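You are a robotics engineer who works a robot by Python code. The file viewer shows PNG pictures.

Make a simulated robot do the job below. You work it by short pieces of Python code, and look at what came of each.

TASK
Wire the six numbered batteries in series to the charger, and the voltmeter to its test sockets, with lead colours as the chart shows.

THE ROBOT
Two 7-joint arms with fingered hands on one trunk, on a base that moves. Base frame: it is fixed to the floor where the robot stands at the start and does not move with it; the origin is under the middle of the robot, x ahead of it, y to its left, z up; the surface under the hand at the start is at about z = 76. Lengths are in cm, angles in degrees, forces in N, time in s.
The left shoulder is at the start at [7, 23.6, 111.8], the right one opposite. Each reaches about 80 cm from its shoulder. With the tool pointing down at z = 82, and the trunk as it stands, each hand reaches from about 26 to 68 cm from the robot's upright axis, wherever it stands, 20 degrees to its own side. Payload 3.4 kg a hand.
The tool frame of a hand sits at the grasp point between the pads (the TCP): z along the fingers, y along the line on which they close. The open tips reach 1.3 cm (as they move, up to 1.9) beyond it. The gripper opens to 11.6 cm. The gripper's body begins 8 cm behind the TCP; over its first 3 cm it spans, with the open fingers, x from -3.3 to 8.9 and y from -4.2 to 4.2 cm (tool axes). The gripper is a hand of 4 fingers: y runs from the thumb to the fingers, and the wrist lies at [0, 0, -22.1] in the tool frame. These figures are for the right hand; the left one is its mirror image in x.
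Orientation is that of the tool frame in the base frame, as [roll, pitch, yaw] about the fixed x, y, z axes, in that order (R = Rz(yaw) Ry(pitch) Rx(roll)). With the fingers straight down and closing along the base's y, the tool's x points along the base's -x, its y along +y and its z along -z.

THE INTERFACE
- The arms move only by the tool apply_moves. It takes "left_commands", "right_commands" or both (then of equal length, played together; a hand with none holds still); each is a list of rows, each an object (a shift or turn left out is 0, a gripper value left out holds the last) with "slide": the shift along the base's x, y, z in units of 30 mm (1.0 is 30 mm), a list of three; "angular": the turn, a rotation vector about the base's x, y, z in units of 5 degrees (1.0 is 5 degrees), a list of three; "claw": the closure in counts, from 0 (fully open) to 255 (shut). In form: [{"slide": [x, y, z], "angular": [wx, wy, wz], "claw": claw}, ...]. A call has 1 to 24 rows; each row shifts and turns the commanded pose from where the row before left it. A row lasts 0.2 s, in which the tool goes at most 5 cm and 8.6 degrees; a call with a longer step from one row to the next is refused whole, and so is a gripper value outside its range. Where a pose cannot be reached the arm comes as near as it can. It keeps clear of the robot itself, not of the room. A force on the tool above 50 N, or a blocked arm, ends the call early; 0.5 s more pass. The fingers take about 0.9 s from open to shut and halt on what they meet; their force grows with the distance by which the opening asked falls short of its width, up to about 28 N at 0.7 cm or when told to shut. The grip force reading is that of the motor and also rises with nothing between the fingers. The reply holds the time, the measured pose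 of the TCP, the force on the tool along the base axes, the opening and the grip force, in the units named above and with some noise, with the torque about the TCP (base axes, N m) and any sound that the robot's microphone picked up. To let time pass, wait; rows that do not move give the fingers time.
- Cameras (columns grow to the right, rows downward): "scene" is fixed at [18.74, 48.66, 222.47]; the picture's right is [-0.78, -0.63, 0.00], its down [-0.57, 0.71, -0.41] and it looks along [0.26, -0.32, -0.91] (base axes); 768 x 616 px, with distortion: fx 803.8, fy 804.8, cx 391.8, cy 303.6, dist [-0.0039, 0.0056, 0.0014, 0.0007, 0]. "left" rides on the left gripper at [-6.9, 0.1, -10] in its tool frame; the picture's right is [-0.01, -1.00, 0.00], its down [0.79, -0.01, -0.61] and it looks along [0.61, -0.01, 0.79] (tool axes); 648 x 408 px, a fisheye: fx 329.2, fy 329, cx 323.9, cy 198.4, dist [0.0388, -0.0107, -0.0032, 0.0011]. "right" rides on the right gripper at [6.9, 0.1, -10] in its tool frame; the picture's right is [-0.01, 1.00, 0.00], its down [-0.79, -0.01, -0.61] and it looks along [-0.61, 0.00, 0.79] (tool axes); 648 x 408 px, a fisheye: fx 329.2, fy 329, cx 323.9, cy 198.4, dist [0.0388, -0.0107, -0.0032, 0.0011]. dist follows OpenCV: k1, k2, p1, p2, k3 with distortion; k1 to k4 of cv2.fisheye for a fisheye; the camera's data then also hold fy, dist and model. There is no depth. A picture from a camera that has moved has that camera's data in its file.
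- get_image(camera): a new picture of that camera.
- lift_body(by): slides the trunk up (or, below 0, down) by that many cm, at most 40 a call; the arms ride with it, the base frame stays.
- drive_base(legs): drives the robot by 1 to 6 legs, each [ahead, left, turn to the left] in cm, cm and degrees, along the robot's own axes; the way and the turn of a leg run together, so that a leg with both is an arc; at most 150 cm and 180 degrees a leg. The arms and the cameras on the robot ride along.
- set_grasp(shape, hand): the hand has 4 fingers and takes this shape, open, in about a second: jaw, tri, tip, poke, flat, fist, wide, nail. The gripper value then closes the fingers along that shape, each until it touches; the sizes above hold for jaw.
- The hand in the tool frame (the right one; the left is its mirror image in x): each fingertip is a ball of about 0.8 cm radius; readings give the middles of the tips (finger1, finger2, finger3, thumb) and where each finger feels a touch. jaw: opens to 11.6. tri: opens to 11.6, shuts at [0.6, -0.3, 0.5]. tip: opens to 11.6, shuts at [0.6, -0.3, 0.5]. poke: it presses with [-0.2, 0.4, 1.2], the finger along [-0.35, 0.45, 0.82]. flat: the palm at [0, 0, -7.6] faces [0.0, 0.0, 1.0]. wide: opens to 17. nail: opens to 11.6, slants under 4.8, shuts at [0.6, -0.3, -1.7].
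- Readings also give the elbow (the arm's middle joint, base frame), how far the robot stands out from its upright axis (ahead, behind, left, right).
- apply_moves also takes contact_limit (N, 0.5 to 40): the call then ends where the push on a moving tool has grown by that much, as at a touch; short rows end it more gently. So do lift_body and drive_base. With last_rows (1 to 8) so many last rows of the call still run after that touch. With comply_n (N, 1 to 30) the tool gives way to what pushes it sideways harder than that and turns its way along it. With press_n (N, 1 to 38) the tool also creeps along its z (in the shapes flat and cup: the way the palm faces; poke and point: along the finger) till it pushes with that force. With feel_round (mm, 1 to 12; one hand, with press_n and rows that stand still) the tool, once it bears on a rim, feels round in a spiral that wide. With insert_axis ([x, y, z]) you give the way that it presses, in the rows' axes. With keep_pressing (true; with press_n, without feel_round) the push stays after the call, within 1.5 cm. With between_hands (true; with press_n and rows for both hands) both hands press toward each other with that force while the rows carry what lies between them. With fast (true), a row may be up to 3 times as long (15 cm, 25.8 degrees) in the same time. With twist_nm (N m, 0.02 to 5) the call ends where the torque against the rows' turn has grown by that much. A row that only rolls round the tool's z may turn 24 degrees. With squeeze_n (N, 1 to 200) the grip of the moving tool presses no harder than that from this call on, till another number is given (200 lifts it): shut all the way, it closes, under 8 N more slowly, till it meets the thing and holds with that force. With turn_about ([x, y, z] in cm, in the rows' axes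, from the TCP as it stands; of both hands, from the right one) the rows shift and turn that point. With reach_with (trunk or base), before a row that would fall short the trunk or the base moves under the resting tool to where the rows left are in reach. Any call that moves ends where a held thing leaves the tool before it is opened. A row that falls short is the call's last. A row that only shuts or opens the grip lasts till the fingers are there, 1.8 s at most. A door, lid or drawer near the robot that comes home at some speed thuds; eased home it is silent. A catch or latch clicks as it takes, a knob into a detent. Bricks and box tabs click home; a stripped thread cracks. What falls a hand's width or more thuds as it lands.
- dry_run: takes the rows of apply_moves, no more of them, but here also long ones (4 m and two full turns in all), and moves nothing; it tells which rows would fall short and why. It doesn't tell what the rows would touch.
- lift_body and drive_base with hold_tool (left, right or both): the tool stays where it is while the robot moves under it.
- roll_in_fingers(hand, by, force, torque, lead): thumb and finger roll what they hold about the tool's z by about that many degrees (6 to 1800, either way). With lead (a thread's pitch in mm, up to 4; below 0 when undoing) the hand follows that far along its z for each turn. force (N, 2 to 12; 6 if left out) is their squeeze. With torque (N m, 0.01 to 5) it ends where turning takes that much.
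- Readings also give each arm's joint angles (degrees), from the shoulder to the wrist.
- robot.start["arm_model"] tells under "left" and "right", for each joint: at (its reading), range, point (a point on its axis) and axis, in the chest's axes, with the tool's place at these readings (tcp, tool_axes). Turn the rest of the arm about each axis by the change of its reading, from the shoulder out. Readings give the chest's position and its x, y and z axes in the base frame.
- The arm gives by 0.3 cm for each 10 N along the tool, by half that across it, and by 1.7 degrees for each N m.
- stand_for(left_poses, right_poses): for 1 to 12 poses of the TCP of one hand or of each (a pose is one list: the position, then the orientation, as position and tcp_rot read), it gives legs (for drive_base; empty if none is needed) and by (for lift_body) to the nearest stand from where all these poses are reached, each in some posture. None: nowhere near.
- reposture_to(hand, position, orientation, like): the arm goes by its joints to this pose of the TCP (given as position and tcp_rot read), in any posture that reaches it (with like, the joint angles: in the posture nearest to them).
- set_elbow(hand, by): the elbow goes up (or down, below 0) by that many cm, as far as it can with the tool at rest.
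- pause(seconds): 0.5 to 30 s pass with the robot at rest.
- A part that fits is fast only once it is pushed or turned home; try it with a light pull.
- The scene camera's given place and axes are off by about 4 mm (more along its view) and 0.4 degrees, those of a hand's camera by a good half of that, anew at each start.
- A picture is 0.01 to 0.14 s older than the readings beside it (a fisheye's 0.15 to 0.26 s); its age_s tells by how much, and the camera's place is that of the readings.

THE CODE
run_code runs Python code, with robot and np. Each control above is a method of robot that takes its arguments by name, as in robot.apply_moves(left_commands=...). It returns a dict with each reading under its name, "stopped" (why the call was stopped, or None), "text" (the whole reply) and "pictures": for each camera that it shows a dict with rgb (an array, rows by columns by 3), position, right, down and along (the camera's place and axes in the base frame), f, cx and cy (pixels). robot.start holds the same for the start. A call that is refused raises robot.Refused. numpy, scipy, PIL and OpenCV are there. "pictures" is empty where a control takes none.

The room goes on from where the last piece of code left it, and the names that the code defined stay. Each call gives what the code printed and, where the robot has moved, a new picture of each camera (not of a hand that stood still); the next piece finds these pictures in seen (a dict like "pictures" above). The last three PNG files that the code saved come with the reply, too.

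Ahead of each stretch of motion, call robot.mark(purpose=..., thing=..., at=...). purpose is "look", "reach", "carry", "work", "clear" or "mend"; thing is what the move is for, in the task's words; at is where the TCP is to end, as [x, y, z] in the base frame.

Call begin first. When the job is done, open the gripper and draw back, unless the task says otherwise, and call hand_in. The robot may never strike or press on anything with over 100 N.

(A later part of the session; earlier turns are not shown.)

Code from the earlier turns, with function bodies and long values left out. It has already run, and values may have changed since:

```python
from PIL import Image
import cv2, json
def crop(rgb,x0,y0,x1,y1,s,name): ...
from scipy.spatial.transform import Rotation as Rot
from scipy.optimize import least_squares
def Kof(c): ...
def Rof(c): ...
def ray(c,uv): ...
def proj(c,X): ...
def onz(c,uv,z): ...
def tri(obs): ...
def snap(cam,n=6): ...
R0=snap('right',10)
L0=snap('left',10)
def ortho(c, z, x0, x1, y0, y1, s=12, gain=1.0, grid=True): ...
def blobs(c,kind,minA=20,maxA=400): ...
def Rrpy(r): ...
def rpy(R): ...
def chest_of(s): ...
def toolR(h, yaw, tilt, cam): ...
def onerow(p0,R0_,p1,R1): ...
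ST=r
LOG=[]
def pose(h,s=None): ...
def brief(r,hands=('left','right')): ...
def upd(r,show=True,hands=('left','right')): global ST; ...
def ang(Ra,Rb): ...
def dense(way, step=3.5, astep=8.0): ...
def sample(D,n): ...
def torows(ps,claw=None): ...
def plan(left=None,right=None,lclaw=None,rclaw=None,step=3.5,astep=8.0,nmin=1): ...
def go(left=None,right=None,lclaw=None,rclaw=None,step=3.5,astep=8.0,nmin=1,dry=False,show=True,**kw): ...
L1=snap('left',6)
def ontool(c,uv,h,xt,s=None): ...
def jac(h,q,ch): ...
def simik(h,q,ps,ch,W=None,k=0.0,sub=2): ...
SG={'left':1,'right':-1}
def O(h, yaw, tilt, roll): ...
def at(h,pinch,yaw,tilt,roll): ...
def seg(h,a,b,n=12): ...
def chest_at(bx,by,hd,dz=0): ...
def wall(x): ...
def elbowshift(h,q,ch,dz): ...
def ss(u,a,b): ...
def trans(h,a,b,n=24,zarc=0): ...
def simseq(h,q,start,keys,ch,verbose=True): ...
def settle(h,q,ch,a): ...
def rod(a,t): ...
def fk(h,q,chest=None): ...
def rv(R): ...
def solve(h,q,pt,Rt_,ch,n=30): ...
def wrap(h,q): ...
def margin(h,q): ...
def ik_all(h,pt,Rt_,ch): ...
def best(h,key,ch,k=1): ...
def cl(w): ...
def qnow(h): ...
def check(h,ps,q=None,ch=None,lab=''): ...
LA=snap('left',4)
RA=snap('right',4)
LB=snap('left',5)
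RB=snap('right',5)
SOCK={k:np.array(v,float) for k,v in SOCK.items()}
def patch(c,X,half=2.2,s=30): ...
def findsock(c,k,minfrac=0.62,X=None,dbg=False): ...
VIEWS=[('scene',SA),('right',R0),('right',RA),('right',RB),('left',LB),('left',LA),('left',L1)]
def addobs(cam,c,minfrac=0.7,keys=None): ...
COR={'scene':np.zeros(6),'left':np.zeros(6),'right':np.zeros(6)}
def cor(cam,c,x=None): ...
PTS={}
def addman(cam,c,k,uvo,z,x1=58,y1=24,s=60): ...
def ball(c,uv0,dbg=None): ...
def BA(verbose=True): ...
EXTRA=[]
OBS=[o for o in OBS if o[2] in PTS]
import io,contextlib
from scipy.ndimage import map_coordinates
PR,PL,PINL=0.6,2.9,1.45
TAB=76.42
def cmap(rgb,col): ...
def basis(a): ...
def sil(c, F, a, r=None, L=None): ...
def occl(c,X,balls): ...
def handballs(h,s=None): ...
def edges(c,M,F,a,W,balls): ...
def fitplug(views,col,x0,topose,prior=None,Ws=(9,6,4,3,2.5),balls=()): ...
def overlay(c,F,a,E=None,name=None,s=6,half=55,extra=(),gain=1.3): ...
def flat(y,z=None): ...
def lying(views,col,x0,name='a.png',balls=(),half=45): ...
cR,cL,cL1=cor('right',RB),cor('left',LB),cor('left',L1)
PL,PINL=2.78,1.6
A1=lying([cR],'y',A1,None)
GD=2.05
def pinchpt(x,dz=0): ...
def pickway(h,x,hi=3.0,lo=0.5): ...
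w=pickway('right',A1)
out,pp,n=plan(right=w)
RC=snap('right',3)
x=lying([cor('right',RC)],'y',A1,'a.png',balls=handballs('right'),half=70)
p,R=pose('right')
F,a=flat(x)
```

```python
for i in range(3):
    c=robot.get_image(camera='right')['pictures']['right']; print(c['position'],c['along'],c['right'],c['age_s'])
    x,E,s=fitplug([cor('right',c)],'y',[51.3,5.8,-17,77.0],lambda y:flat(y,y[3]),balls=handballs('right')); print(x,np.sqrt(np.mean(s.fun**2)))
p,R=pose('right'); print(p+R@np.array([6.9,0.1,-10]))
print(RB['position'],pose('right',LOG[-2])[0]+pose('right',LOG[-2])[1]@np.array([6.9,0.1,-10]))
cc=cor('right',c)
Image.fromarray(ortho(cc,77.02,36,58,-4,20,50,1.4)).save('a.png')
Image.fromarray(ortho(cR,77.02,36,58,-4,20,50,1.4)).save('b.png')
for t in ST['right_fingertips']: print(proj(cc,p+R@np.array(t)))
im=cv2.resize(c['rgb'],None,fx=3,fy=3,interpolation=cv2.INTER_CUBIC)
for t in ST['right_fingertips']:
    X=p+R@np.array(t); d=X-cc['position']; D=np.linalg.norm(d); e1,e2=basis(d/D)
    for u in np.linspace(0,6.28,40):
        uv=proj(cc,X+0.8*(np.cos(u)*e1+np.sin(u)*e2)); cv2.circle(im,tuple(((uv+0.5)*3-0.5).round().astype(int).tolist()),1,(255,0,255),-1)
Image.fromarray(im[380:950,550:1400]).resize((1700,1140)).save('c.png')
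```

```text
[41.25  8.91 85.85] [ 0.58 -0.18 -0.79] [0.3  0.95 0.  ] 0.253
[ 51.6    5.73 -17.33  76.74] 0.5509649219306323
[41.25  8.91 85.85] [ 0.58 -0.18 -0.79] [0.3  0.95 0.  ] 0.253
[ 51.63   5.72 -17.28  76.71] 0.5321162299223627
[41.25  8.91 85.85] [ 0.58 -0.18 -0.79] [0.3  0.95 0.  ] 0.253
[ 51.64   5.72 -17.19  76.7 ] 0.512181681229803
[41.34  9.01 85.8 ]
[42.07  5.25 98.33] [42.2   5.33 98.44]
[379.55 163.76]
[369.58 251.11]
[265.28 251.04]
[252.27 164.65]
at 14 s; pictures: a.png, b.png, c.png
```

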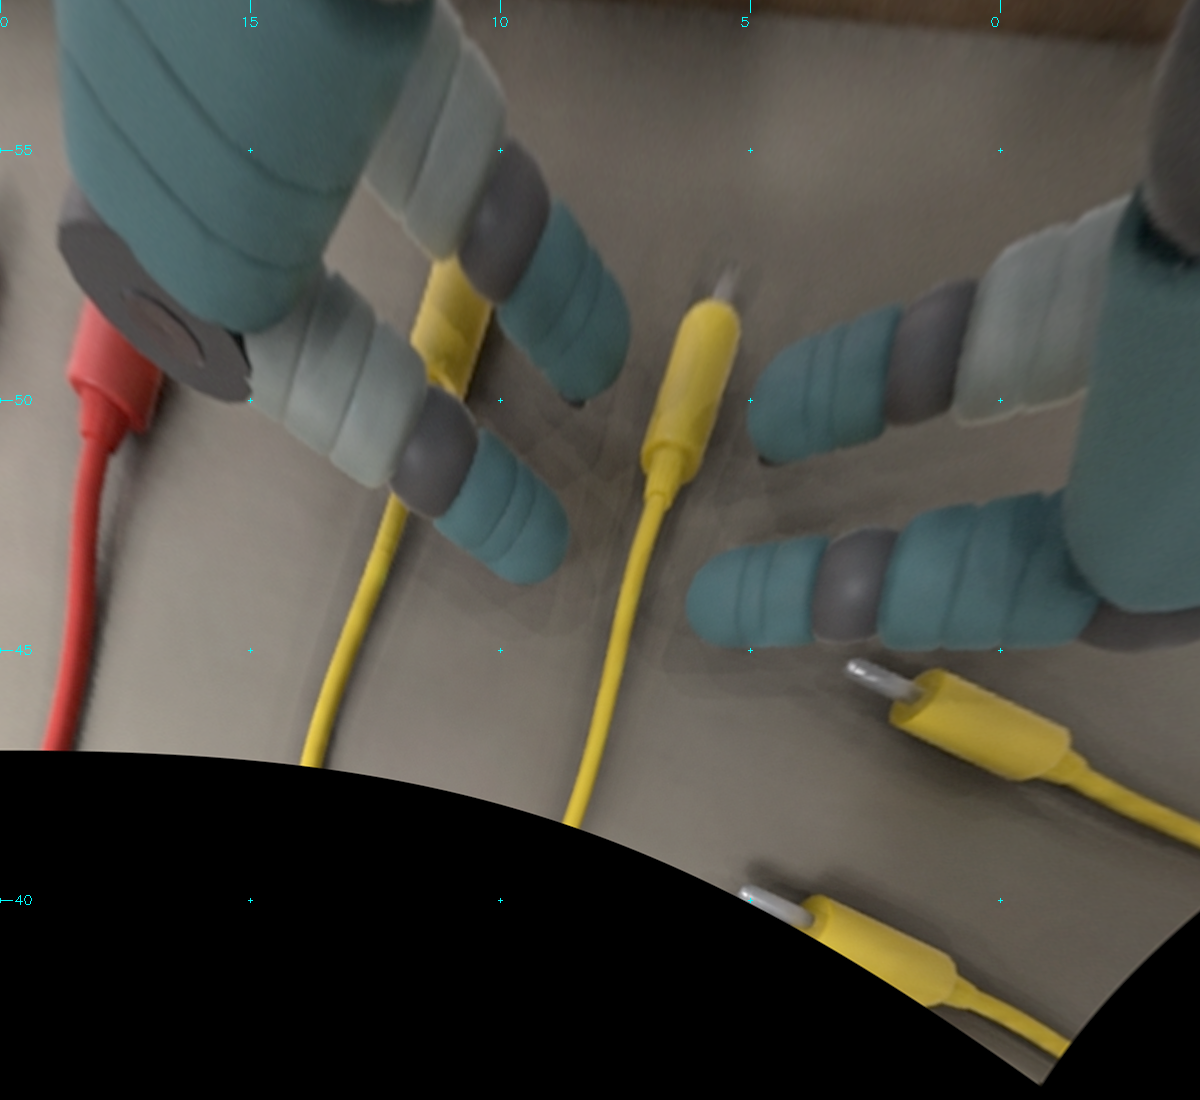

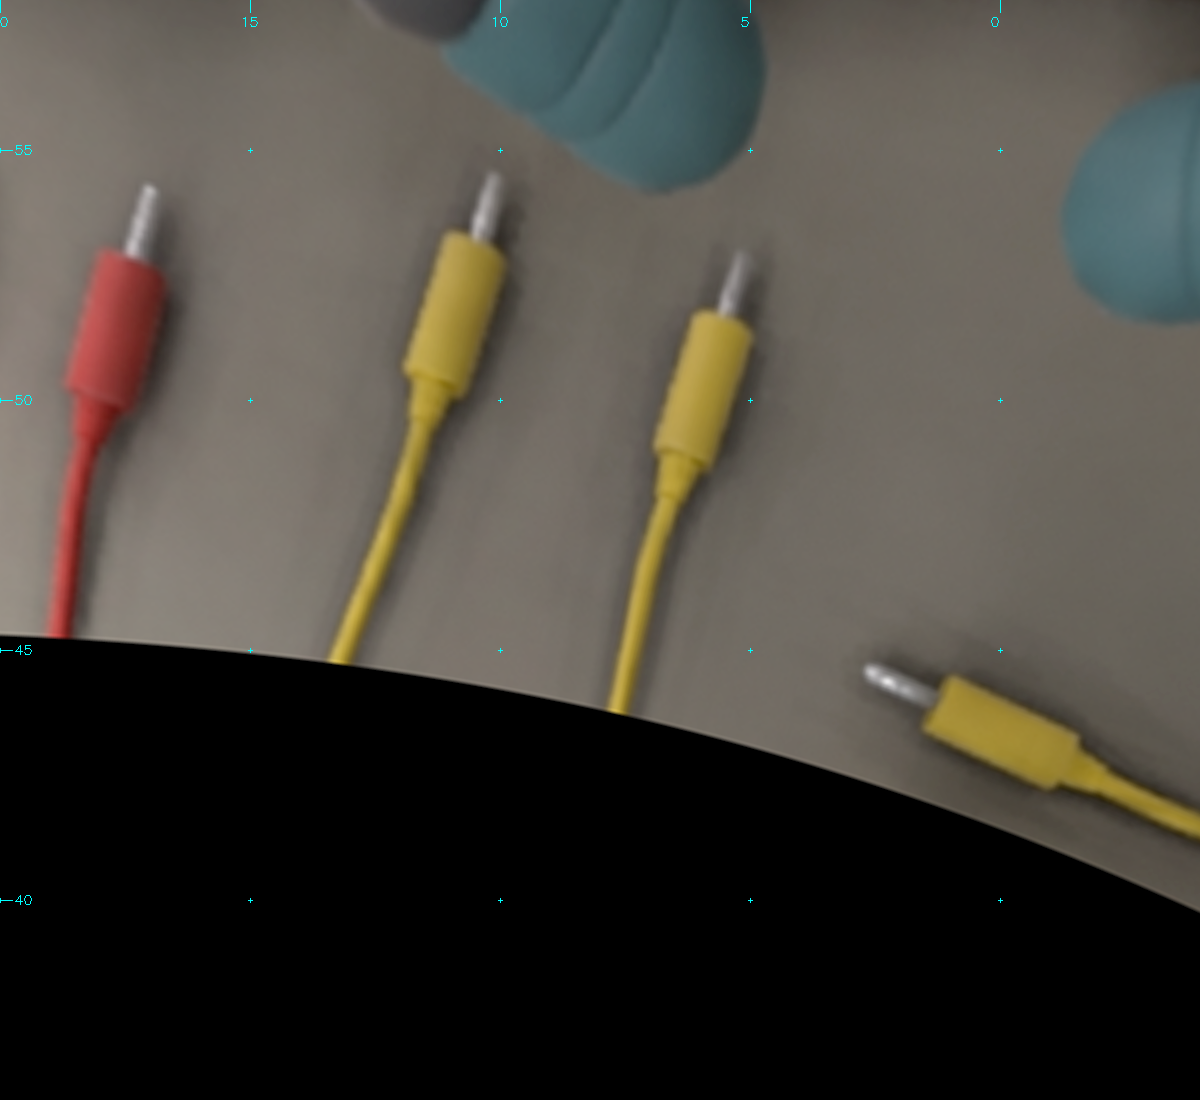

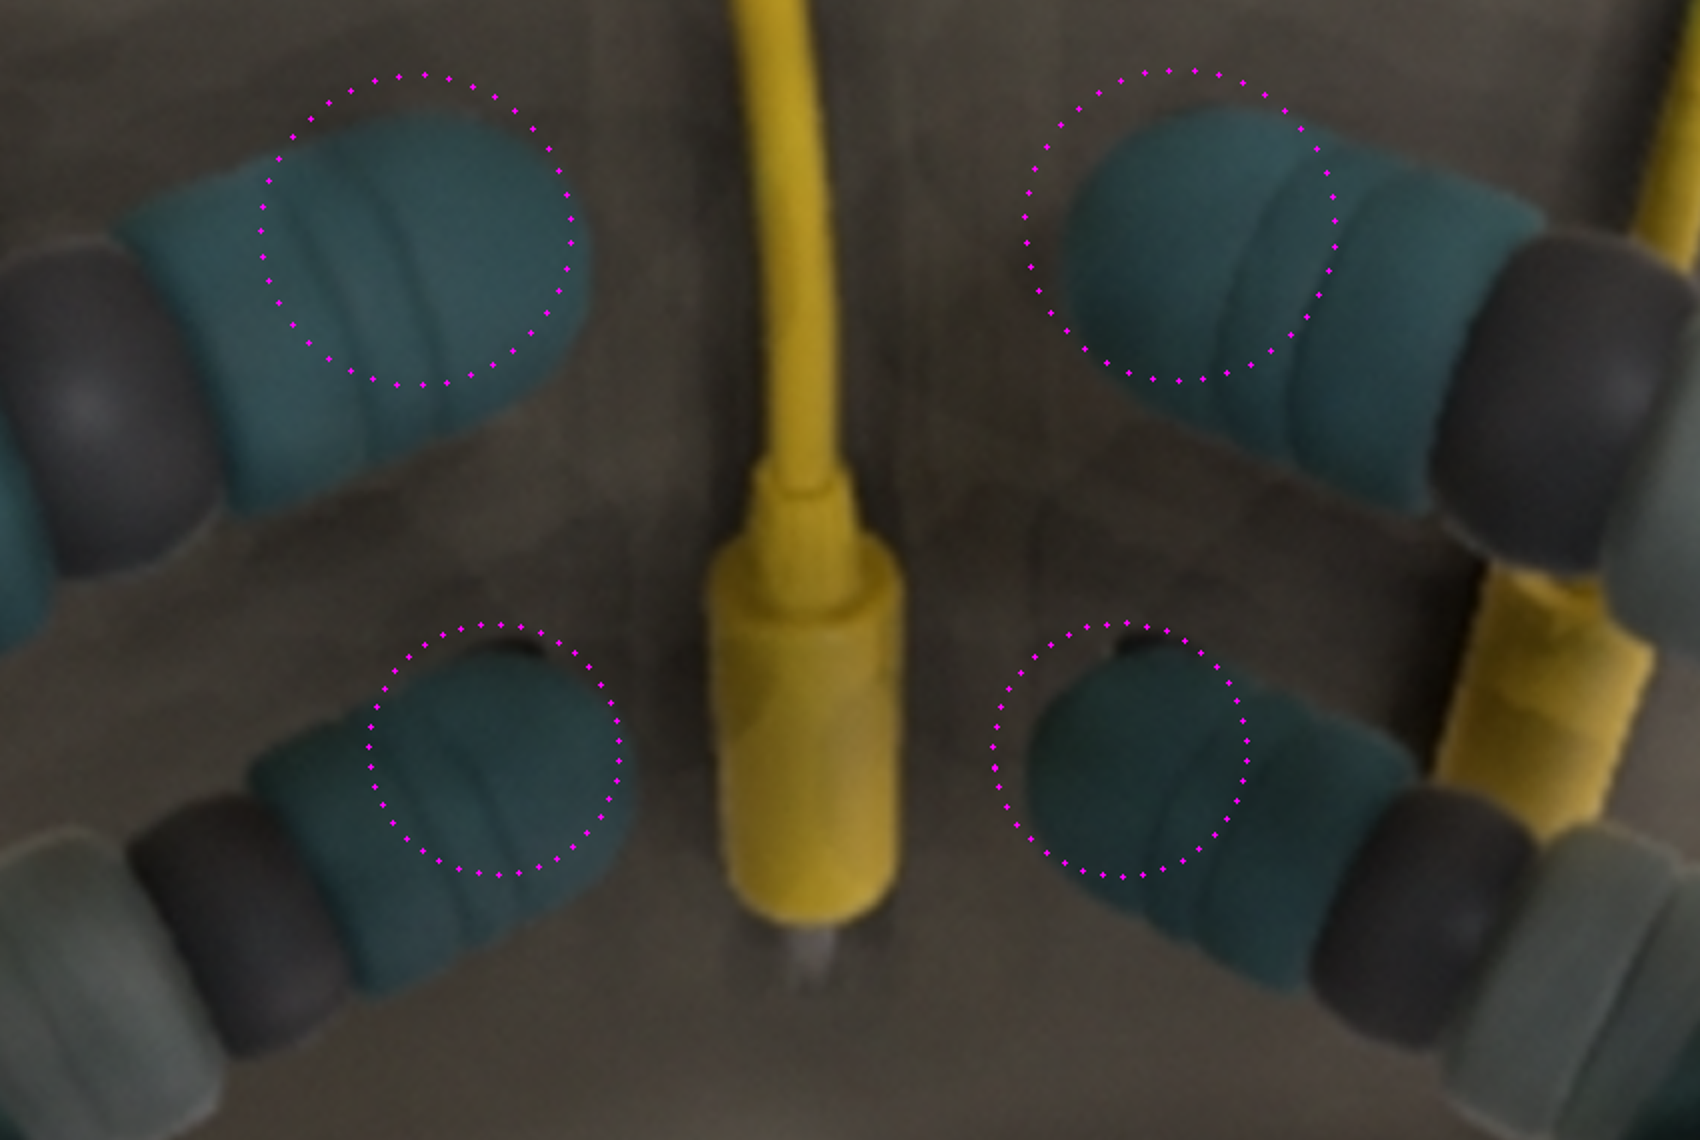

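```python
print([ (i,l['time']) for i,l in enumerate(LOG)])
VS=[('right',R0,robot.start),('right',RA,LOG[-3]),('right',RB,LOG[-2]),('right',RC,LOG[-1]),('left',L0,robot.start),('left',L1,LOG[0]),('left',LA,LOG[-3]),('left',LB,LOG[-2])]
for h,c,s in VS:
    p,R=pose(h,s); print(h,(R.T@(c['position']-p)).round(3),(Rof(c)@R).round(4).tolist())
def balledges(c,X,sg_dir,rb=0.78,span=75):
    d=X-c['position']; D=np.linalg.norm(d); d/=D; e1=sg_dir-d*(sg_dir@d); e1/=np.linalg.norm(e1); e2=np.cross(d,e1)
    im=c['rgb'].astype(float); M=((im[...,1]+im[...,2])/2-im[...,0])/(im.sum(2)/3+25); out=[]
    for u in np.radians(np.linspace(-span,span,21)):
        rs=np.arange(0.45,1.15,0.01); uv=proj(c,X+rs[:,None]*(np.cos(u)*e1+np.sin(u)*e2)); pr=map_coordinates(M,[uv[:,1],uv[:,0]],order=1)
        g=-(pr[6:]-pr[:-6]); i=g.argmax(); w_=np.clip(g-0.6*g[i],0,None)*(abs(np.arange(len(g))-i)<8)
        if g[i]>0.04: out.append((uv[3:-3]*w_[:,None]).sum(0)/w_.sum())
    return np.array(out)
MOUNT={}
for h in ('left','right'):
    MOUNT[h]=(np.mean([pose(h,s)[1].T@(c['position']-pose(h,s)[0]) for hh,c,s in VS if hh==h],0),Rot.from_matrix([Rof(c)@pose(h,s)[1] for hh,c,s in VS if hh==h]).mean().as_matrix())
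print(MOUNT)
def toolcam(h,c):
    c=dict(c); c['position']=MOUNT[h][0]; c['right'],c['down'],c['along']=MOUNT[h][1]; return c
BE=[];ims=[]
for h,c,s in VS:
    tc=toolcam(h,c); im=cv2.resize(c['rgb'],None,fx=2,fy=2,interpolation=cv2.INTER_CUBIC)
    for t in s[h+'_fingertips']:
        t=np.array(t); dirn=np.array([0,-np.sign(t[1])*(0.87 if t[2]<-1 else 0.45),(0.5 if t[2]<-1 else 0.9)])
        e=balledges(tc,t,dirn,span=65)
        if len(e)>8: BE.append((h,{a:b for a,b in tc.items() if a!='rgb'},t,e))
        for uv in e: cv2.circle(im,tuple(((uv+0.5)*2-0.5).round().astype(int).tolist()),1,(255,0,255),-1)
    ims.append(im[200:600,200:1100])
Image.fromarray(np.vstack([np.hstack(ims[i:i+2]) for i in (0,2,4,6)])).save('a.png')
def ballres(h,x,rb):
    r=[]
    for hh,tc,t,e in BE:
        if hh!=h: continue
        c=cor(h,tc,x); d=ray(c,e); v=t-c['position']; r.append(np.linalg.norm(v-d*(d@v)[:,None],axis=1)-rb)
    return r
for h in ('left','right'):
    s=least_squares(lambda y:np.r_[np.concatenate(ballres(h,y[:6],y[6]))/0.08,y[:6]/[.22,.22,.3,.25,.25,.25]],np.r_[np.zeros(6),0.8],loss='soft_l1'); print(h,s.x,[round(float(np.mean(a)),2) for a in ballres(h,s.x[:6],s.x[6])])
```

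```text
[(0, 3.3), (1, 4.2), (2, 5.1), (3, 10.9), (4, 12.7), (5, 14.4)]
right [ 6.93  0.   -9.84] [[-0.0079, 1.0, -0.0017], [-0.7932, -0.0073, -0.6089], [-0.6089, -0.0035, 0.7932]]
right [  7.05   0.1  -10.  ] [[-0.0093, 1.0, 0.0004], [-0.7948, -0.0072, -0.6069], [-0.6069, -0.006, 0.7948]]
right [ 7.01 -0.01 -9.89] [[-0.01, 0.9999, 0.0006], [-0.7941, -0.0076, -0.6078], [-0.6078, -0.0066, 0.7941]]
right [  6.95  -0.03 -10.05] [[-0.0068, 1.0, 0.0014], [-0.7957, -0.0046, -0.6056], [-0.6056, -0.0053, 0.7958]]
left [ -6.83   0.33 -10.07] [[-0.0121, -0.9999, 0.0006], [0.7952, -0.01, -0.6062], [0.6062, -0.0069, 0.7953]]
left [ -6.83   0.15 -10.09] [[-0.0089, -1.0, -0.0009], [0.7958, -0.0065, -0.6055], [0.6054, -0.0061, 0.7959]]
left [-7.01 -0.06 -9.96] [[-0.0082, -1.0, -0.0008], [0.7945, -0.006, -0.6072], [0.6072, -0.0056, 0.7946]]
left [-6.89 -0.02 -9.97] [[-0.0117, -0.9999, -0.0009], [0.794, -0.0087, -0.6079], [0.6078, -0.0078, 0.794]]
{'left': (array([ -6.89,   0.1 , -10.02]), array([[-0.01, -1.  , -0.  ],
       [ 0.79, -0.01, -0.61],
       [ 0.61, -0.01,  0.79]])), 'right': (array([ 6.98,  0.02, -9.94]), array([[-0.01,  1.  ,  0.  ],
       [-0.79, -0.01, -0.61],
       [-0.61, -0.01,  0.79]]))}
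left [-0.06 -0.53  0.35  1.67 -0.54  0.3   0.77] [-0.01, 0.02, -0.03, 0.06, 0.05, 0.03, 0.05, 0.01, -0.02, -0.04, -0.05, -0.03, 0.01, -0.03, 0.09, -0.03]
right [ 0.15 -0.19 -0.21  0.41 -0.07  0.05  0.76] [-0.02, 0.04, 0.04, 0.08, -0.0, 0.01, 0.01, -0.03, 0.01, -0.01, -0.02, -0.04, 0.01, 0.01, 0.01, 0.03]
at 14 s; pictures: a.png
```

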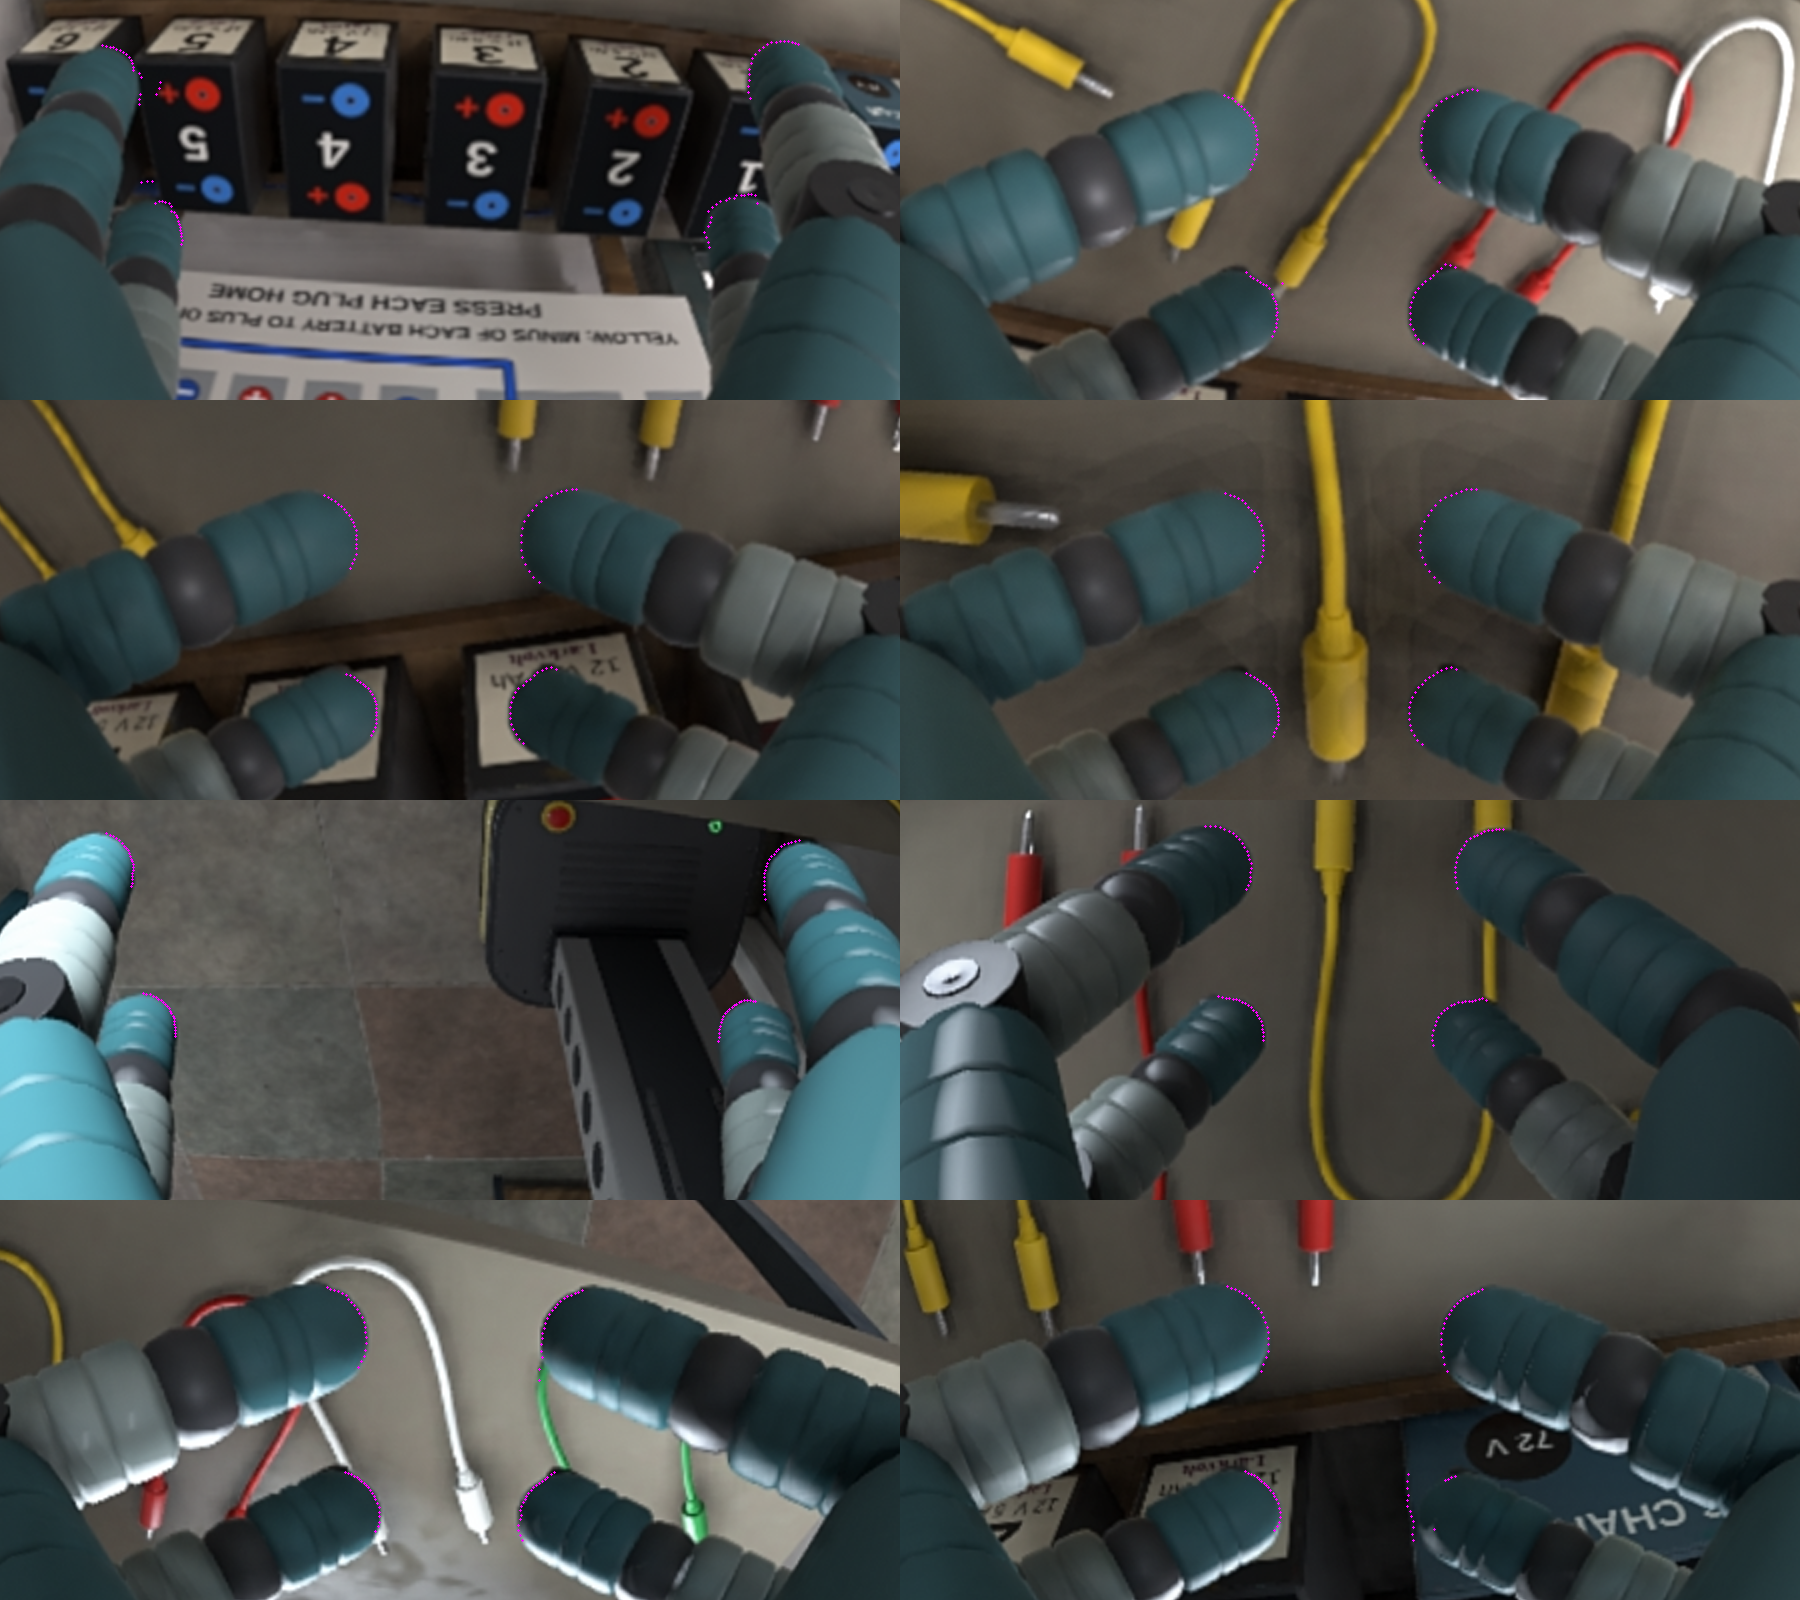

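```python
Z={'slide':[0,0,0]}
robot.mark(purpose='reach',thing='yellow lead, plug for battery 6 plus',at=[47.9,6.9,75.3])
r=upd(robot.apply_moves(right_commands=[Z]*3,press_n=3),True,('right',))
r=upd(robot.apply_moves(right_commands=[{'claw':255}],press_n=3,squeeze_n=5),True,('right',))
c=snap('right',2); crop(c['rgb'],200,120,450,340,5,'a.png')
```

```text
t 15.5 stopped: None
  right p [47.96, 6.83, 75.58] rot [179.9, 0.1, 162.8] F [0.1, 0.5, -0.2] T [0.0, 0.0, 0.02] w 2.3 gf 0.0
     q [82.3, -10.6, -108.4, 76.7, 86.1, -71.6, -8.6] elb [32.77, -17.99, 107.46] tips [[1.9, 1.98, -1.69], [-1.91, 1.97, -1.71], [-1.93, -1.99, -1.67], [1.92, -1.94, -1.72]]
    left_mean force: [-0.11, -0.04, -0.2]
    right_mean force: [0.12, 0.01, -0.06]
    right joints allow a turn about the tool's z of: [180.0, -160.0]
    stands out: [41.3, 26.3, 57.5, 29.5]
    chest position: [9.61, 10.4, 111.96]
t 17.0 stopped: None
  right p [47.97, 6.83, 75.56] rot [179.9, 0.2, 162.8] F [-0.3, 0.7, 2.2] T [-0.03, -0.06, 0.01] w 0.0 gf 5.1
     q [82.2, -10.6, -108.4, 76.6, 86.0, -71.5, -8.6] elb [32.77, -17.99, 107.46] tips [[1.93, 0.65, -1.84], [-1.84, 0.89, -1.87], [-1.92, -0.98, -1.77], [1.94, -0.56, -1.83]]
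    right_touch: [-, [-1.86, 0.54, -1.42], [-1.88, -0.44, -1.43], -]
    right joints allow a turn about the tool's z of: [180.0, -160.0]
    stands out: [41.3, 26.3, 57.5, 29.6]
    chest position: [9.58, 10.41, 111.97]
at 17 s; pictures: scene, right, a.png
```

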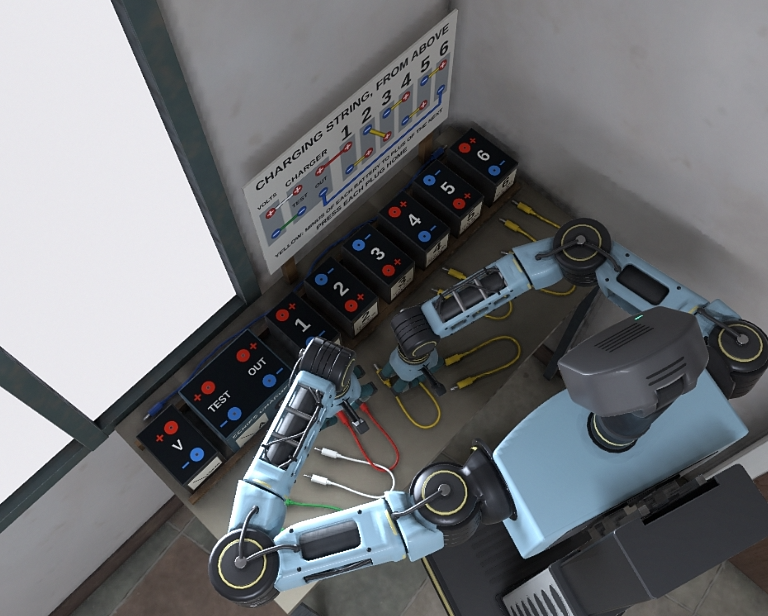

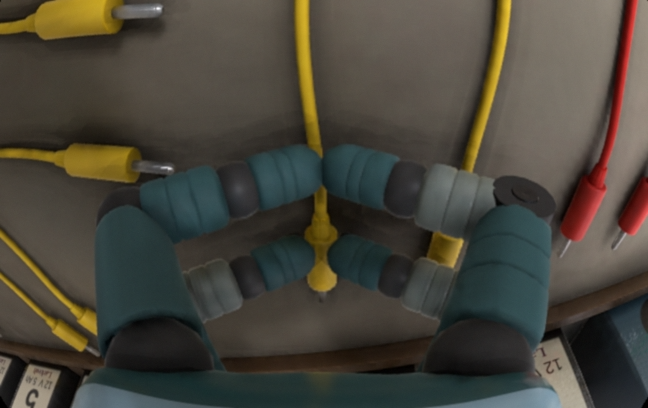

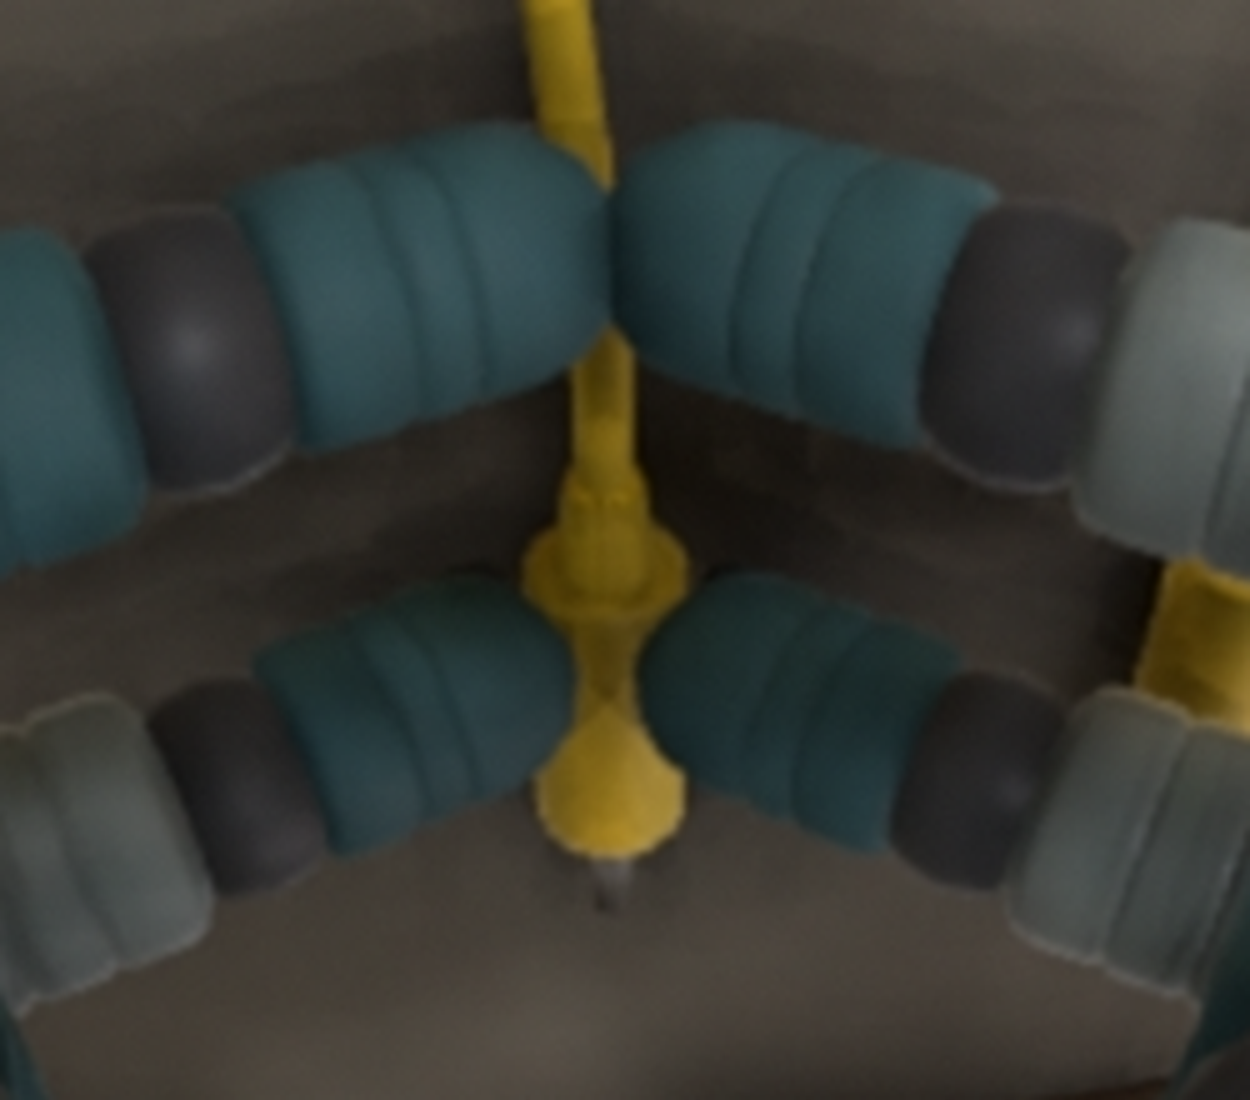

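```python
TAB=76.0
robot.mark(purpose='mend',thing='yellow lead, plug for battery 6 plus',at=[47.9,6.8,75.1])
r=upd(robot.apply_moves(right_commands=[{'claw':cl(2.2)},{'slide':[0,0,-0.06]},{'slide':[0,0,-0.06]}]),True,('right',))
r=upd(robot.apply_moves(right_commands=[Z]*4,press_n=3),True,('right',))
```

```text
t 18.7 stopped: None
  right p [47.92, 6.67, 75.31] rot [179.9, 0.1, 162.8] F [-0.2, -0.1, 0.2] T [0.01, 0.02, 0.01] w 2.16 gf 0.1
     q [81.8, -10.6, -108.7, 76.4, 85.8, -71.2, -8.7] elb [32.49, -17.73, 107.34] tips [[1.79, 1.87, -1.68], [-1.92, 1.88, -1.73], [-1.9, -1.92, -1.65], [1.88, -1.9, -1.65]]
    right_touch: [-, -, -, [1.89, -1.66, -0.79]]
    right joints allow a turn about the tool's z of: [180.0, -160.0]
    stands out: [41.3, 26.3, 57.5, 29.6]
    chest position: [9.61, 10.4, 111.96]
t 19.6 stopped: None
  right p [47.92, 6.68, 75.27] rot [179.9, 0.0, 163.0] F [-1.3, 0.2, 3.8] T [0.02, 0.0, 0.01] w 2.2 gf 0.1
     q [81.7, -10.7, -108.7, 76.2, 85.8, -71.2, -8.8] elb [32.49, -17.73, 107.34] tips [[1.79, 1.87, -1.68], [-1.92, 1.88, -1.73], [-1.88, -1.94, -1.85], [1.88, -1.9, -1.65]]
    left_mean force: [0.12, -0.1, 0.05]
    right_mean force: [-0.38, 0.2, 2.13]
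    right_touch: [[1.94, 1.72, -0.83], [-1.8, 1.77, -0.83], -, [1.92, -1.64, -0.9]]
    right joints allow a turn about the tool's z of: [180.0, -160.0]
    stands out: [41.3, 26.3, 57.4, 29.6]
    chest position: [9.56, 10.41, 111.97]
at 20 s; pictures: scene, right
```

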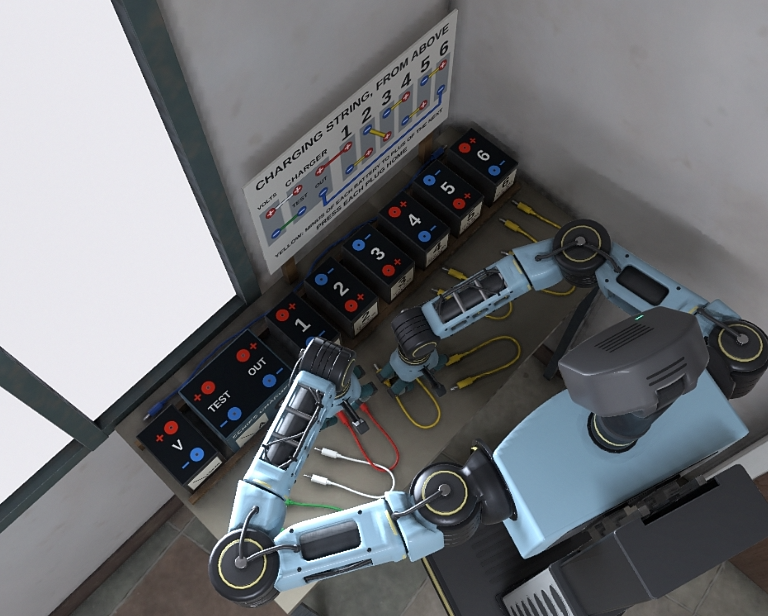

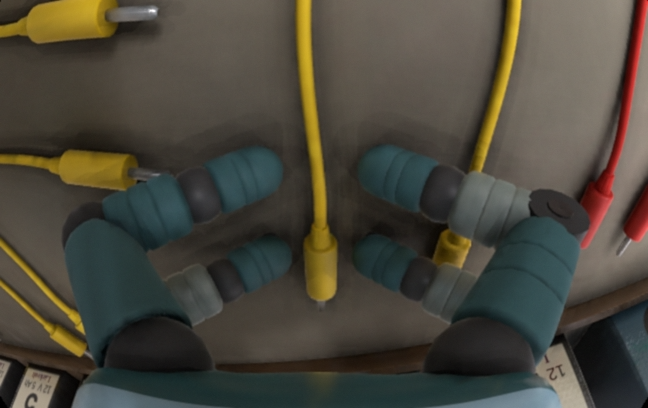

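```python
TAB=76.1; PL=2.75
MOUNT={'right':(np.array([6.9,0.1,-10.]),MOUNT['right'][1]),'left':(np.array([-6.9,0.1,-10.]),MOUNT['left'][1])}
BE=[(h,{**tc,'position':MOUNT[h][0]},t,e) for h,tc,t,e in BE]
def exball(C,X):
    return np.r_[np.concatenate(ballres('left',C[1],0.77))/0.5,np.concatenate(ballres('right',C[2],0.77))/0.5]
EXTRA=[exball,lambda C,X:(X['tYR'][2]-(TAB+0.6))/0.05]
BA()
c=snap('right',3); tc=cor('right',toolcam('right',c))
def toolballs(h,s=None):
    s=dict(s or ST); s[h+'_position']=[0,0,0]; s[h+'_tcp_rot']=[0,0,0]; return handballs(h,s)
def tp(h):
    def f(y):
        a=np.array([SG[h],np.tan(np.radians(y[3])),np.tan(np.radians(y[4]))]); a/=np.linalg.norm(a)
        return np.array([1.9*SG[h],y[1],y[2]])+a*y[0],a
    return f
x,E,s=fitplug([tc],'y',[2.0,0,-1.43,0,0],tp('right'),prior=lambda y:(y-[2,0,-1.43,0,0])/[1,1,0.02,10,0.5],balls=toolballs('right')); print(x)
overlay(tc,*tp('right')(x),E[0],'a.png',half=70)
```

```text
{'scene': array([ 0.03,  0.08, -0.57,  0.2 ,  0.13, -0.03]), 'left': array([ 0.03, -0.16,  0.43,  0.18, -0.02,  0.03]), 'right': array([ 0.07, -0.12, -0.13, -0.22, -0.23, -0.04])}
{'V+': [73.42, 43.68, 84.1], 'T+': [72.64, 34.44, 86.15], 'O+': [71.95, 26.07, 86.15], '1+': [72.14, 15.42, 85.1], '2+': [63.33, 5.89, 85.1], '3+': [62.49, -4.27, 85.1], '4+': [69.65, -15.07, 85.1], '5+': [60.83, -24.58, 85.1], '6+': [67.93, -35.99, 85.1], 'V-': [66.44, 44.25, 84.1], 'T-': [65.67, 34.99, 86.15], 'O-': [64.97, 26.66, 86.16], '1-': [64.15, 16.09, 85.1], '2-': [71.31, 5.25, 85.1], '3-': [70.48, -4.92, 85.1], '4-': [61.67, -14.41, 85.1], '5-': [68.82, -25.23, 85.1], '6-': [59.93, -35.33, 85.1]}
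{'tRL': [55.63, 20.97, 76.69], 'tRR': [54.42, 16.96, 76.69], 'tYL': [54.66, 10.01, 76.7], 'tYR': [53.09, 5.02, 76.69]}
left 4 rms 0.12 max 0.19 tYR
right 9 rms 0.25 max 0.60 O-
left 8 rms 0.23 max 0.64 tYL
scene 18 rms 0.04 max 0.13 O-
right 9 rms 0.16 max 0.38 5+
right 1 rms 0.06 max 0.07 2+
[ 2.21  0.   -1.55  0.22  0.05]
at 20 s; pictures: a.png
```

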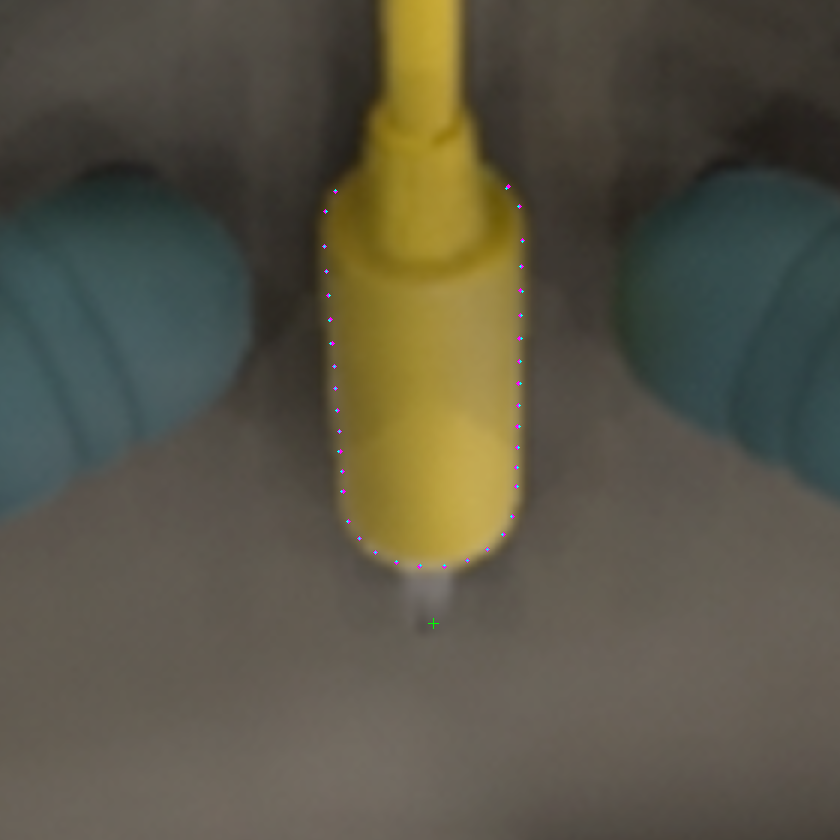

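```python
robot.mark(purpose='reach',thing='yellow lead, plug for battery 6 plus',at=[47.9,6.7,75.3])
r=upd(robot.apply_moves(right_commands=[{'claw':255}],press_n=3,squeeze_n=8),True,('right',))
c=snap('right',2); crop(c['rgb'],200,120,450,340,5,'a.png')
```

```text
t 20.5 stopped: None
  right p [47.96, 6.67, 75.31] rot [179.8, 0.1, 162.9] F [0.9, 0.8, 2.7] T [0.0, -0.04, 0.0] w 0.34 gf 0.3
     q [81.7, -10.6, -108.7, 76.3, 85.7, -71.2, -8.7] elb [32.49, -17.73, 107.34] tips [[1.86, 1.04, -1.82], [-1.92, 1.21, -1.73], [-1.89, -1.28, -1.7], [1.89, -0.93, -1.75]]
    right_touch: [-, [-1.84, 0.64, -1.4], [-1.78, -0.72, -1.49], -]
    right joints allow a turn about the tool's z of: [180.0, -160.0]
    stands out: [41.3, 26.3, 57.5, 29.6]
    chest position: [9.58, 10.41, 111.97]
at 21 s; pictures: scene, right, a.png
```

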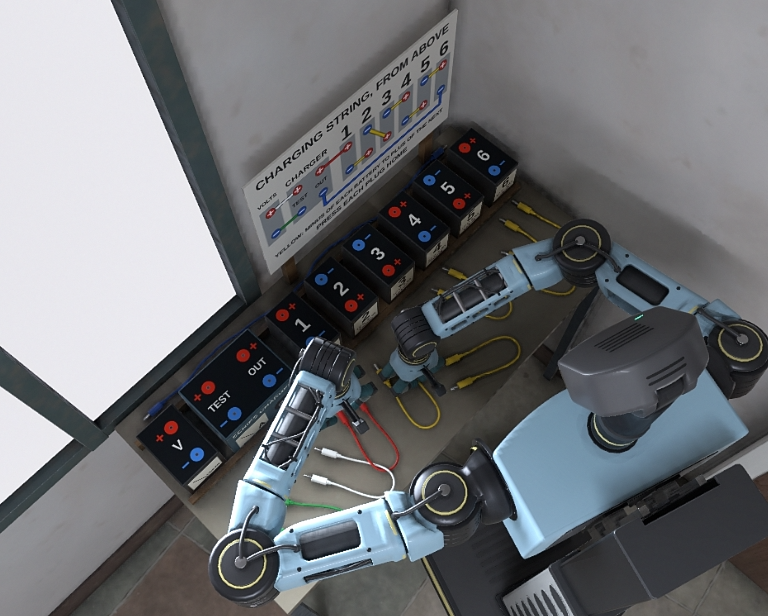

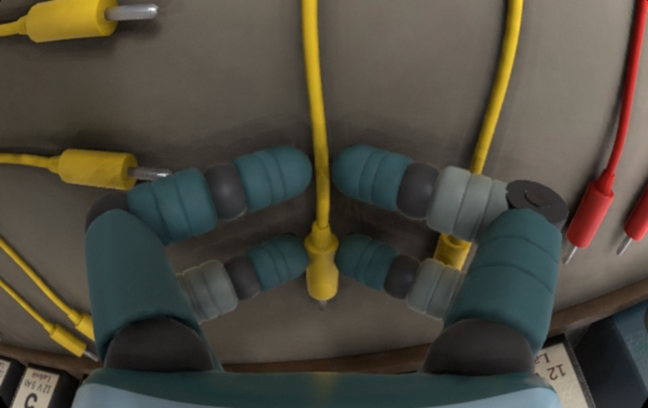

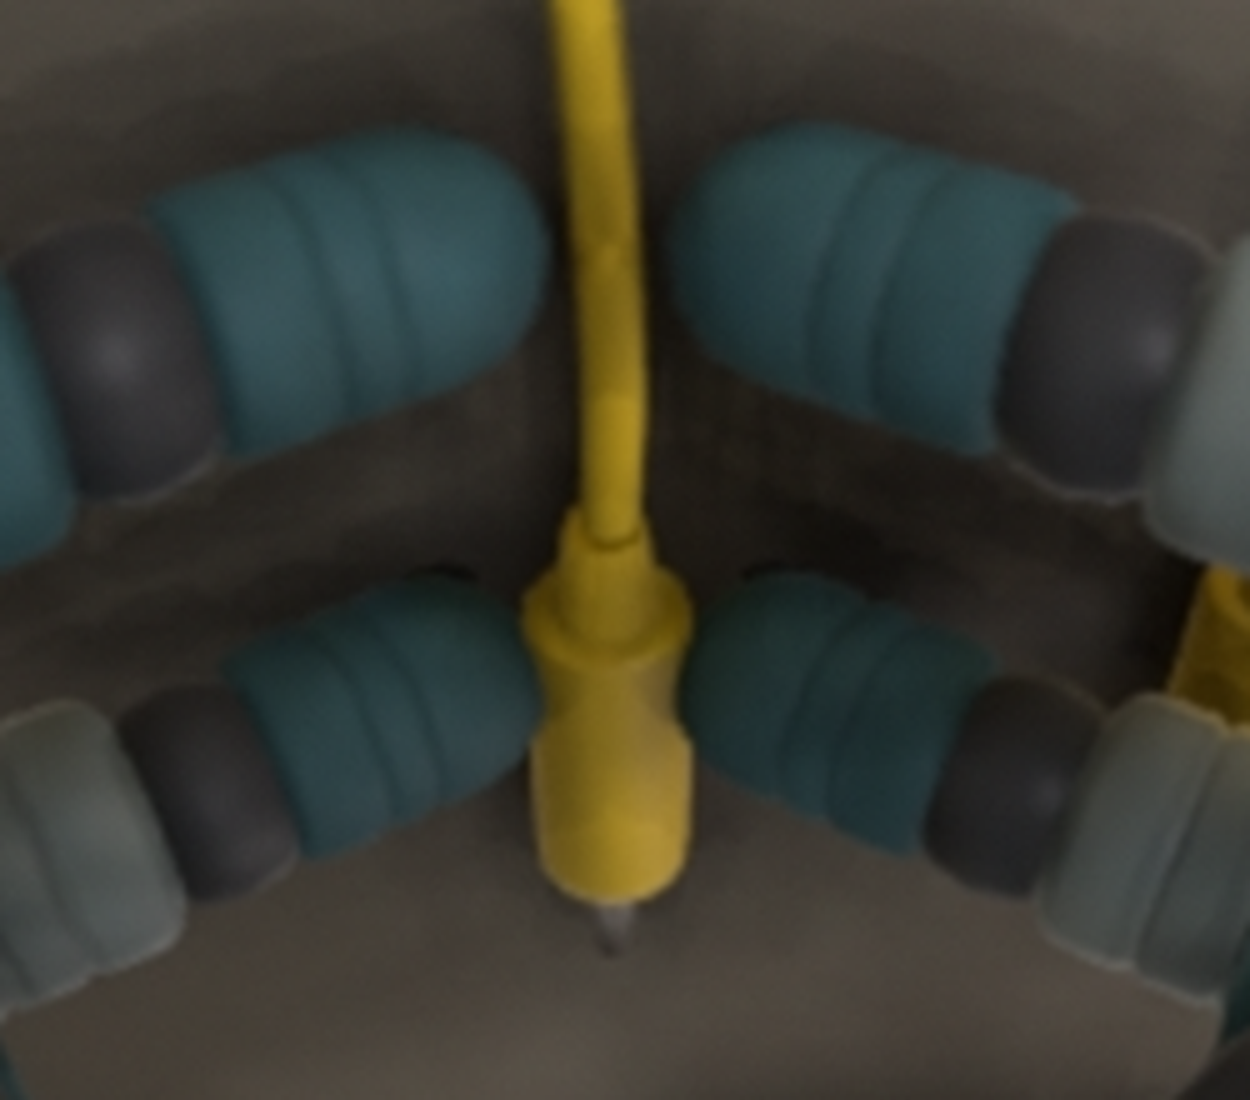

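```python
r=upd(robot.apply_moves(right_commands=[{'claw':255,'slide':[0,0,0]}]*2,squeeze_n=10),True,('right',))
robot.mark(purpose='carry',thing='yellow lead, plug for battery 6 plus',at=[47.9,6.7,78.3])
r=upd(robot.apply_moves(right_commands=[{'slide':[0,0,0.25]}]*4),True,('right',))
c=snap('right',2); crop(c['rgb'],200,120,450,340,5,'a.png')
```

```text
t 21.6 stopped: None
  right p [47.96, 6.68, 75.31] rot [179.8, 0.1, 162.9] F [0.3, 0.2, 3.5] T [-0.02, 0.0, -0.02] w 0.01 gf 5.2
     q [81.7, -10.6, -108.7, 76.3, 85.7, -71.2, -8.8] elb [32.49, -17.73, 107.34] tips [[1.87, 0.66, -1.71], [-1.87, 1.15, -1.88], [-1.89, -1.12, -1.81], [1.81, -0.44, -1.66]]
    left_mean force: [0.36, -0.1, 0.07]
    right_mean force: [0.26, 0.28, 2.74]
    right_touch: [-, [-1.95, 0.59, -1.61], [-1.93, -0.6, -1.62], -]
    right joints allow a turn about the tool's z of: [180.0, -160.0]
    stands out: [41.3, 26.3, 57.5, 29.6]
    chest position: [9.58, 10.41, 111.97]
t 22.9 stopped: None
  right p [47.71, 6.71, 78.08] rot [179.9, 0.1, 162.9] F [-0.9, 0.5, 0.6] T [-0.04, 0.02, 0.01] w 0.01 gf 4.9
     q [84.6, -9.2, -105.8, 79.7, 87.1, -74.1, -7.7] elb [32.39, -18.73, 108.71] tips [[1.89, 0.74, -1.58], [-1.87, 1.15, -1.88], [-1.91, -1.08, -1.69], [1.88, -0.5, -1.59]]
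    right_touch: [-, [-1.8, 0.57, -1.53], [-1.9, -0.62, -1.51], -]
    right joints allow a turn about the tool's z of: [180.0, -160.0]
    stands out: [41.4, 26.3, 57.5, 29.4]
    chest position: [9.61, 10.41, 111.96]
at 23 s; pictures: scene, right, a.png
```

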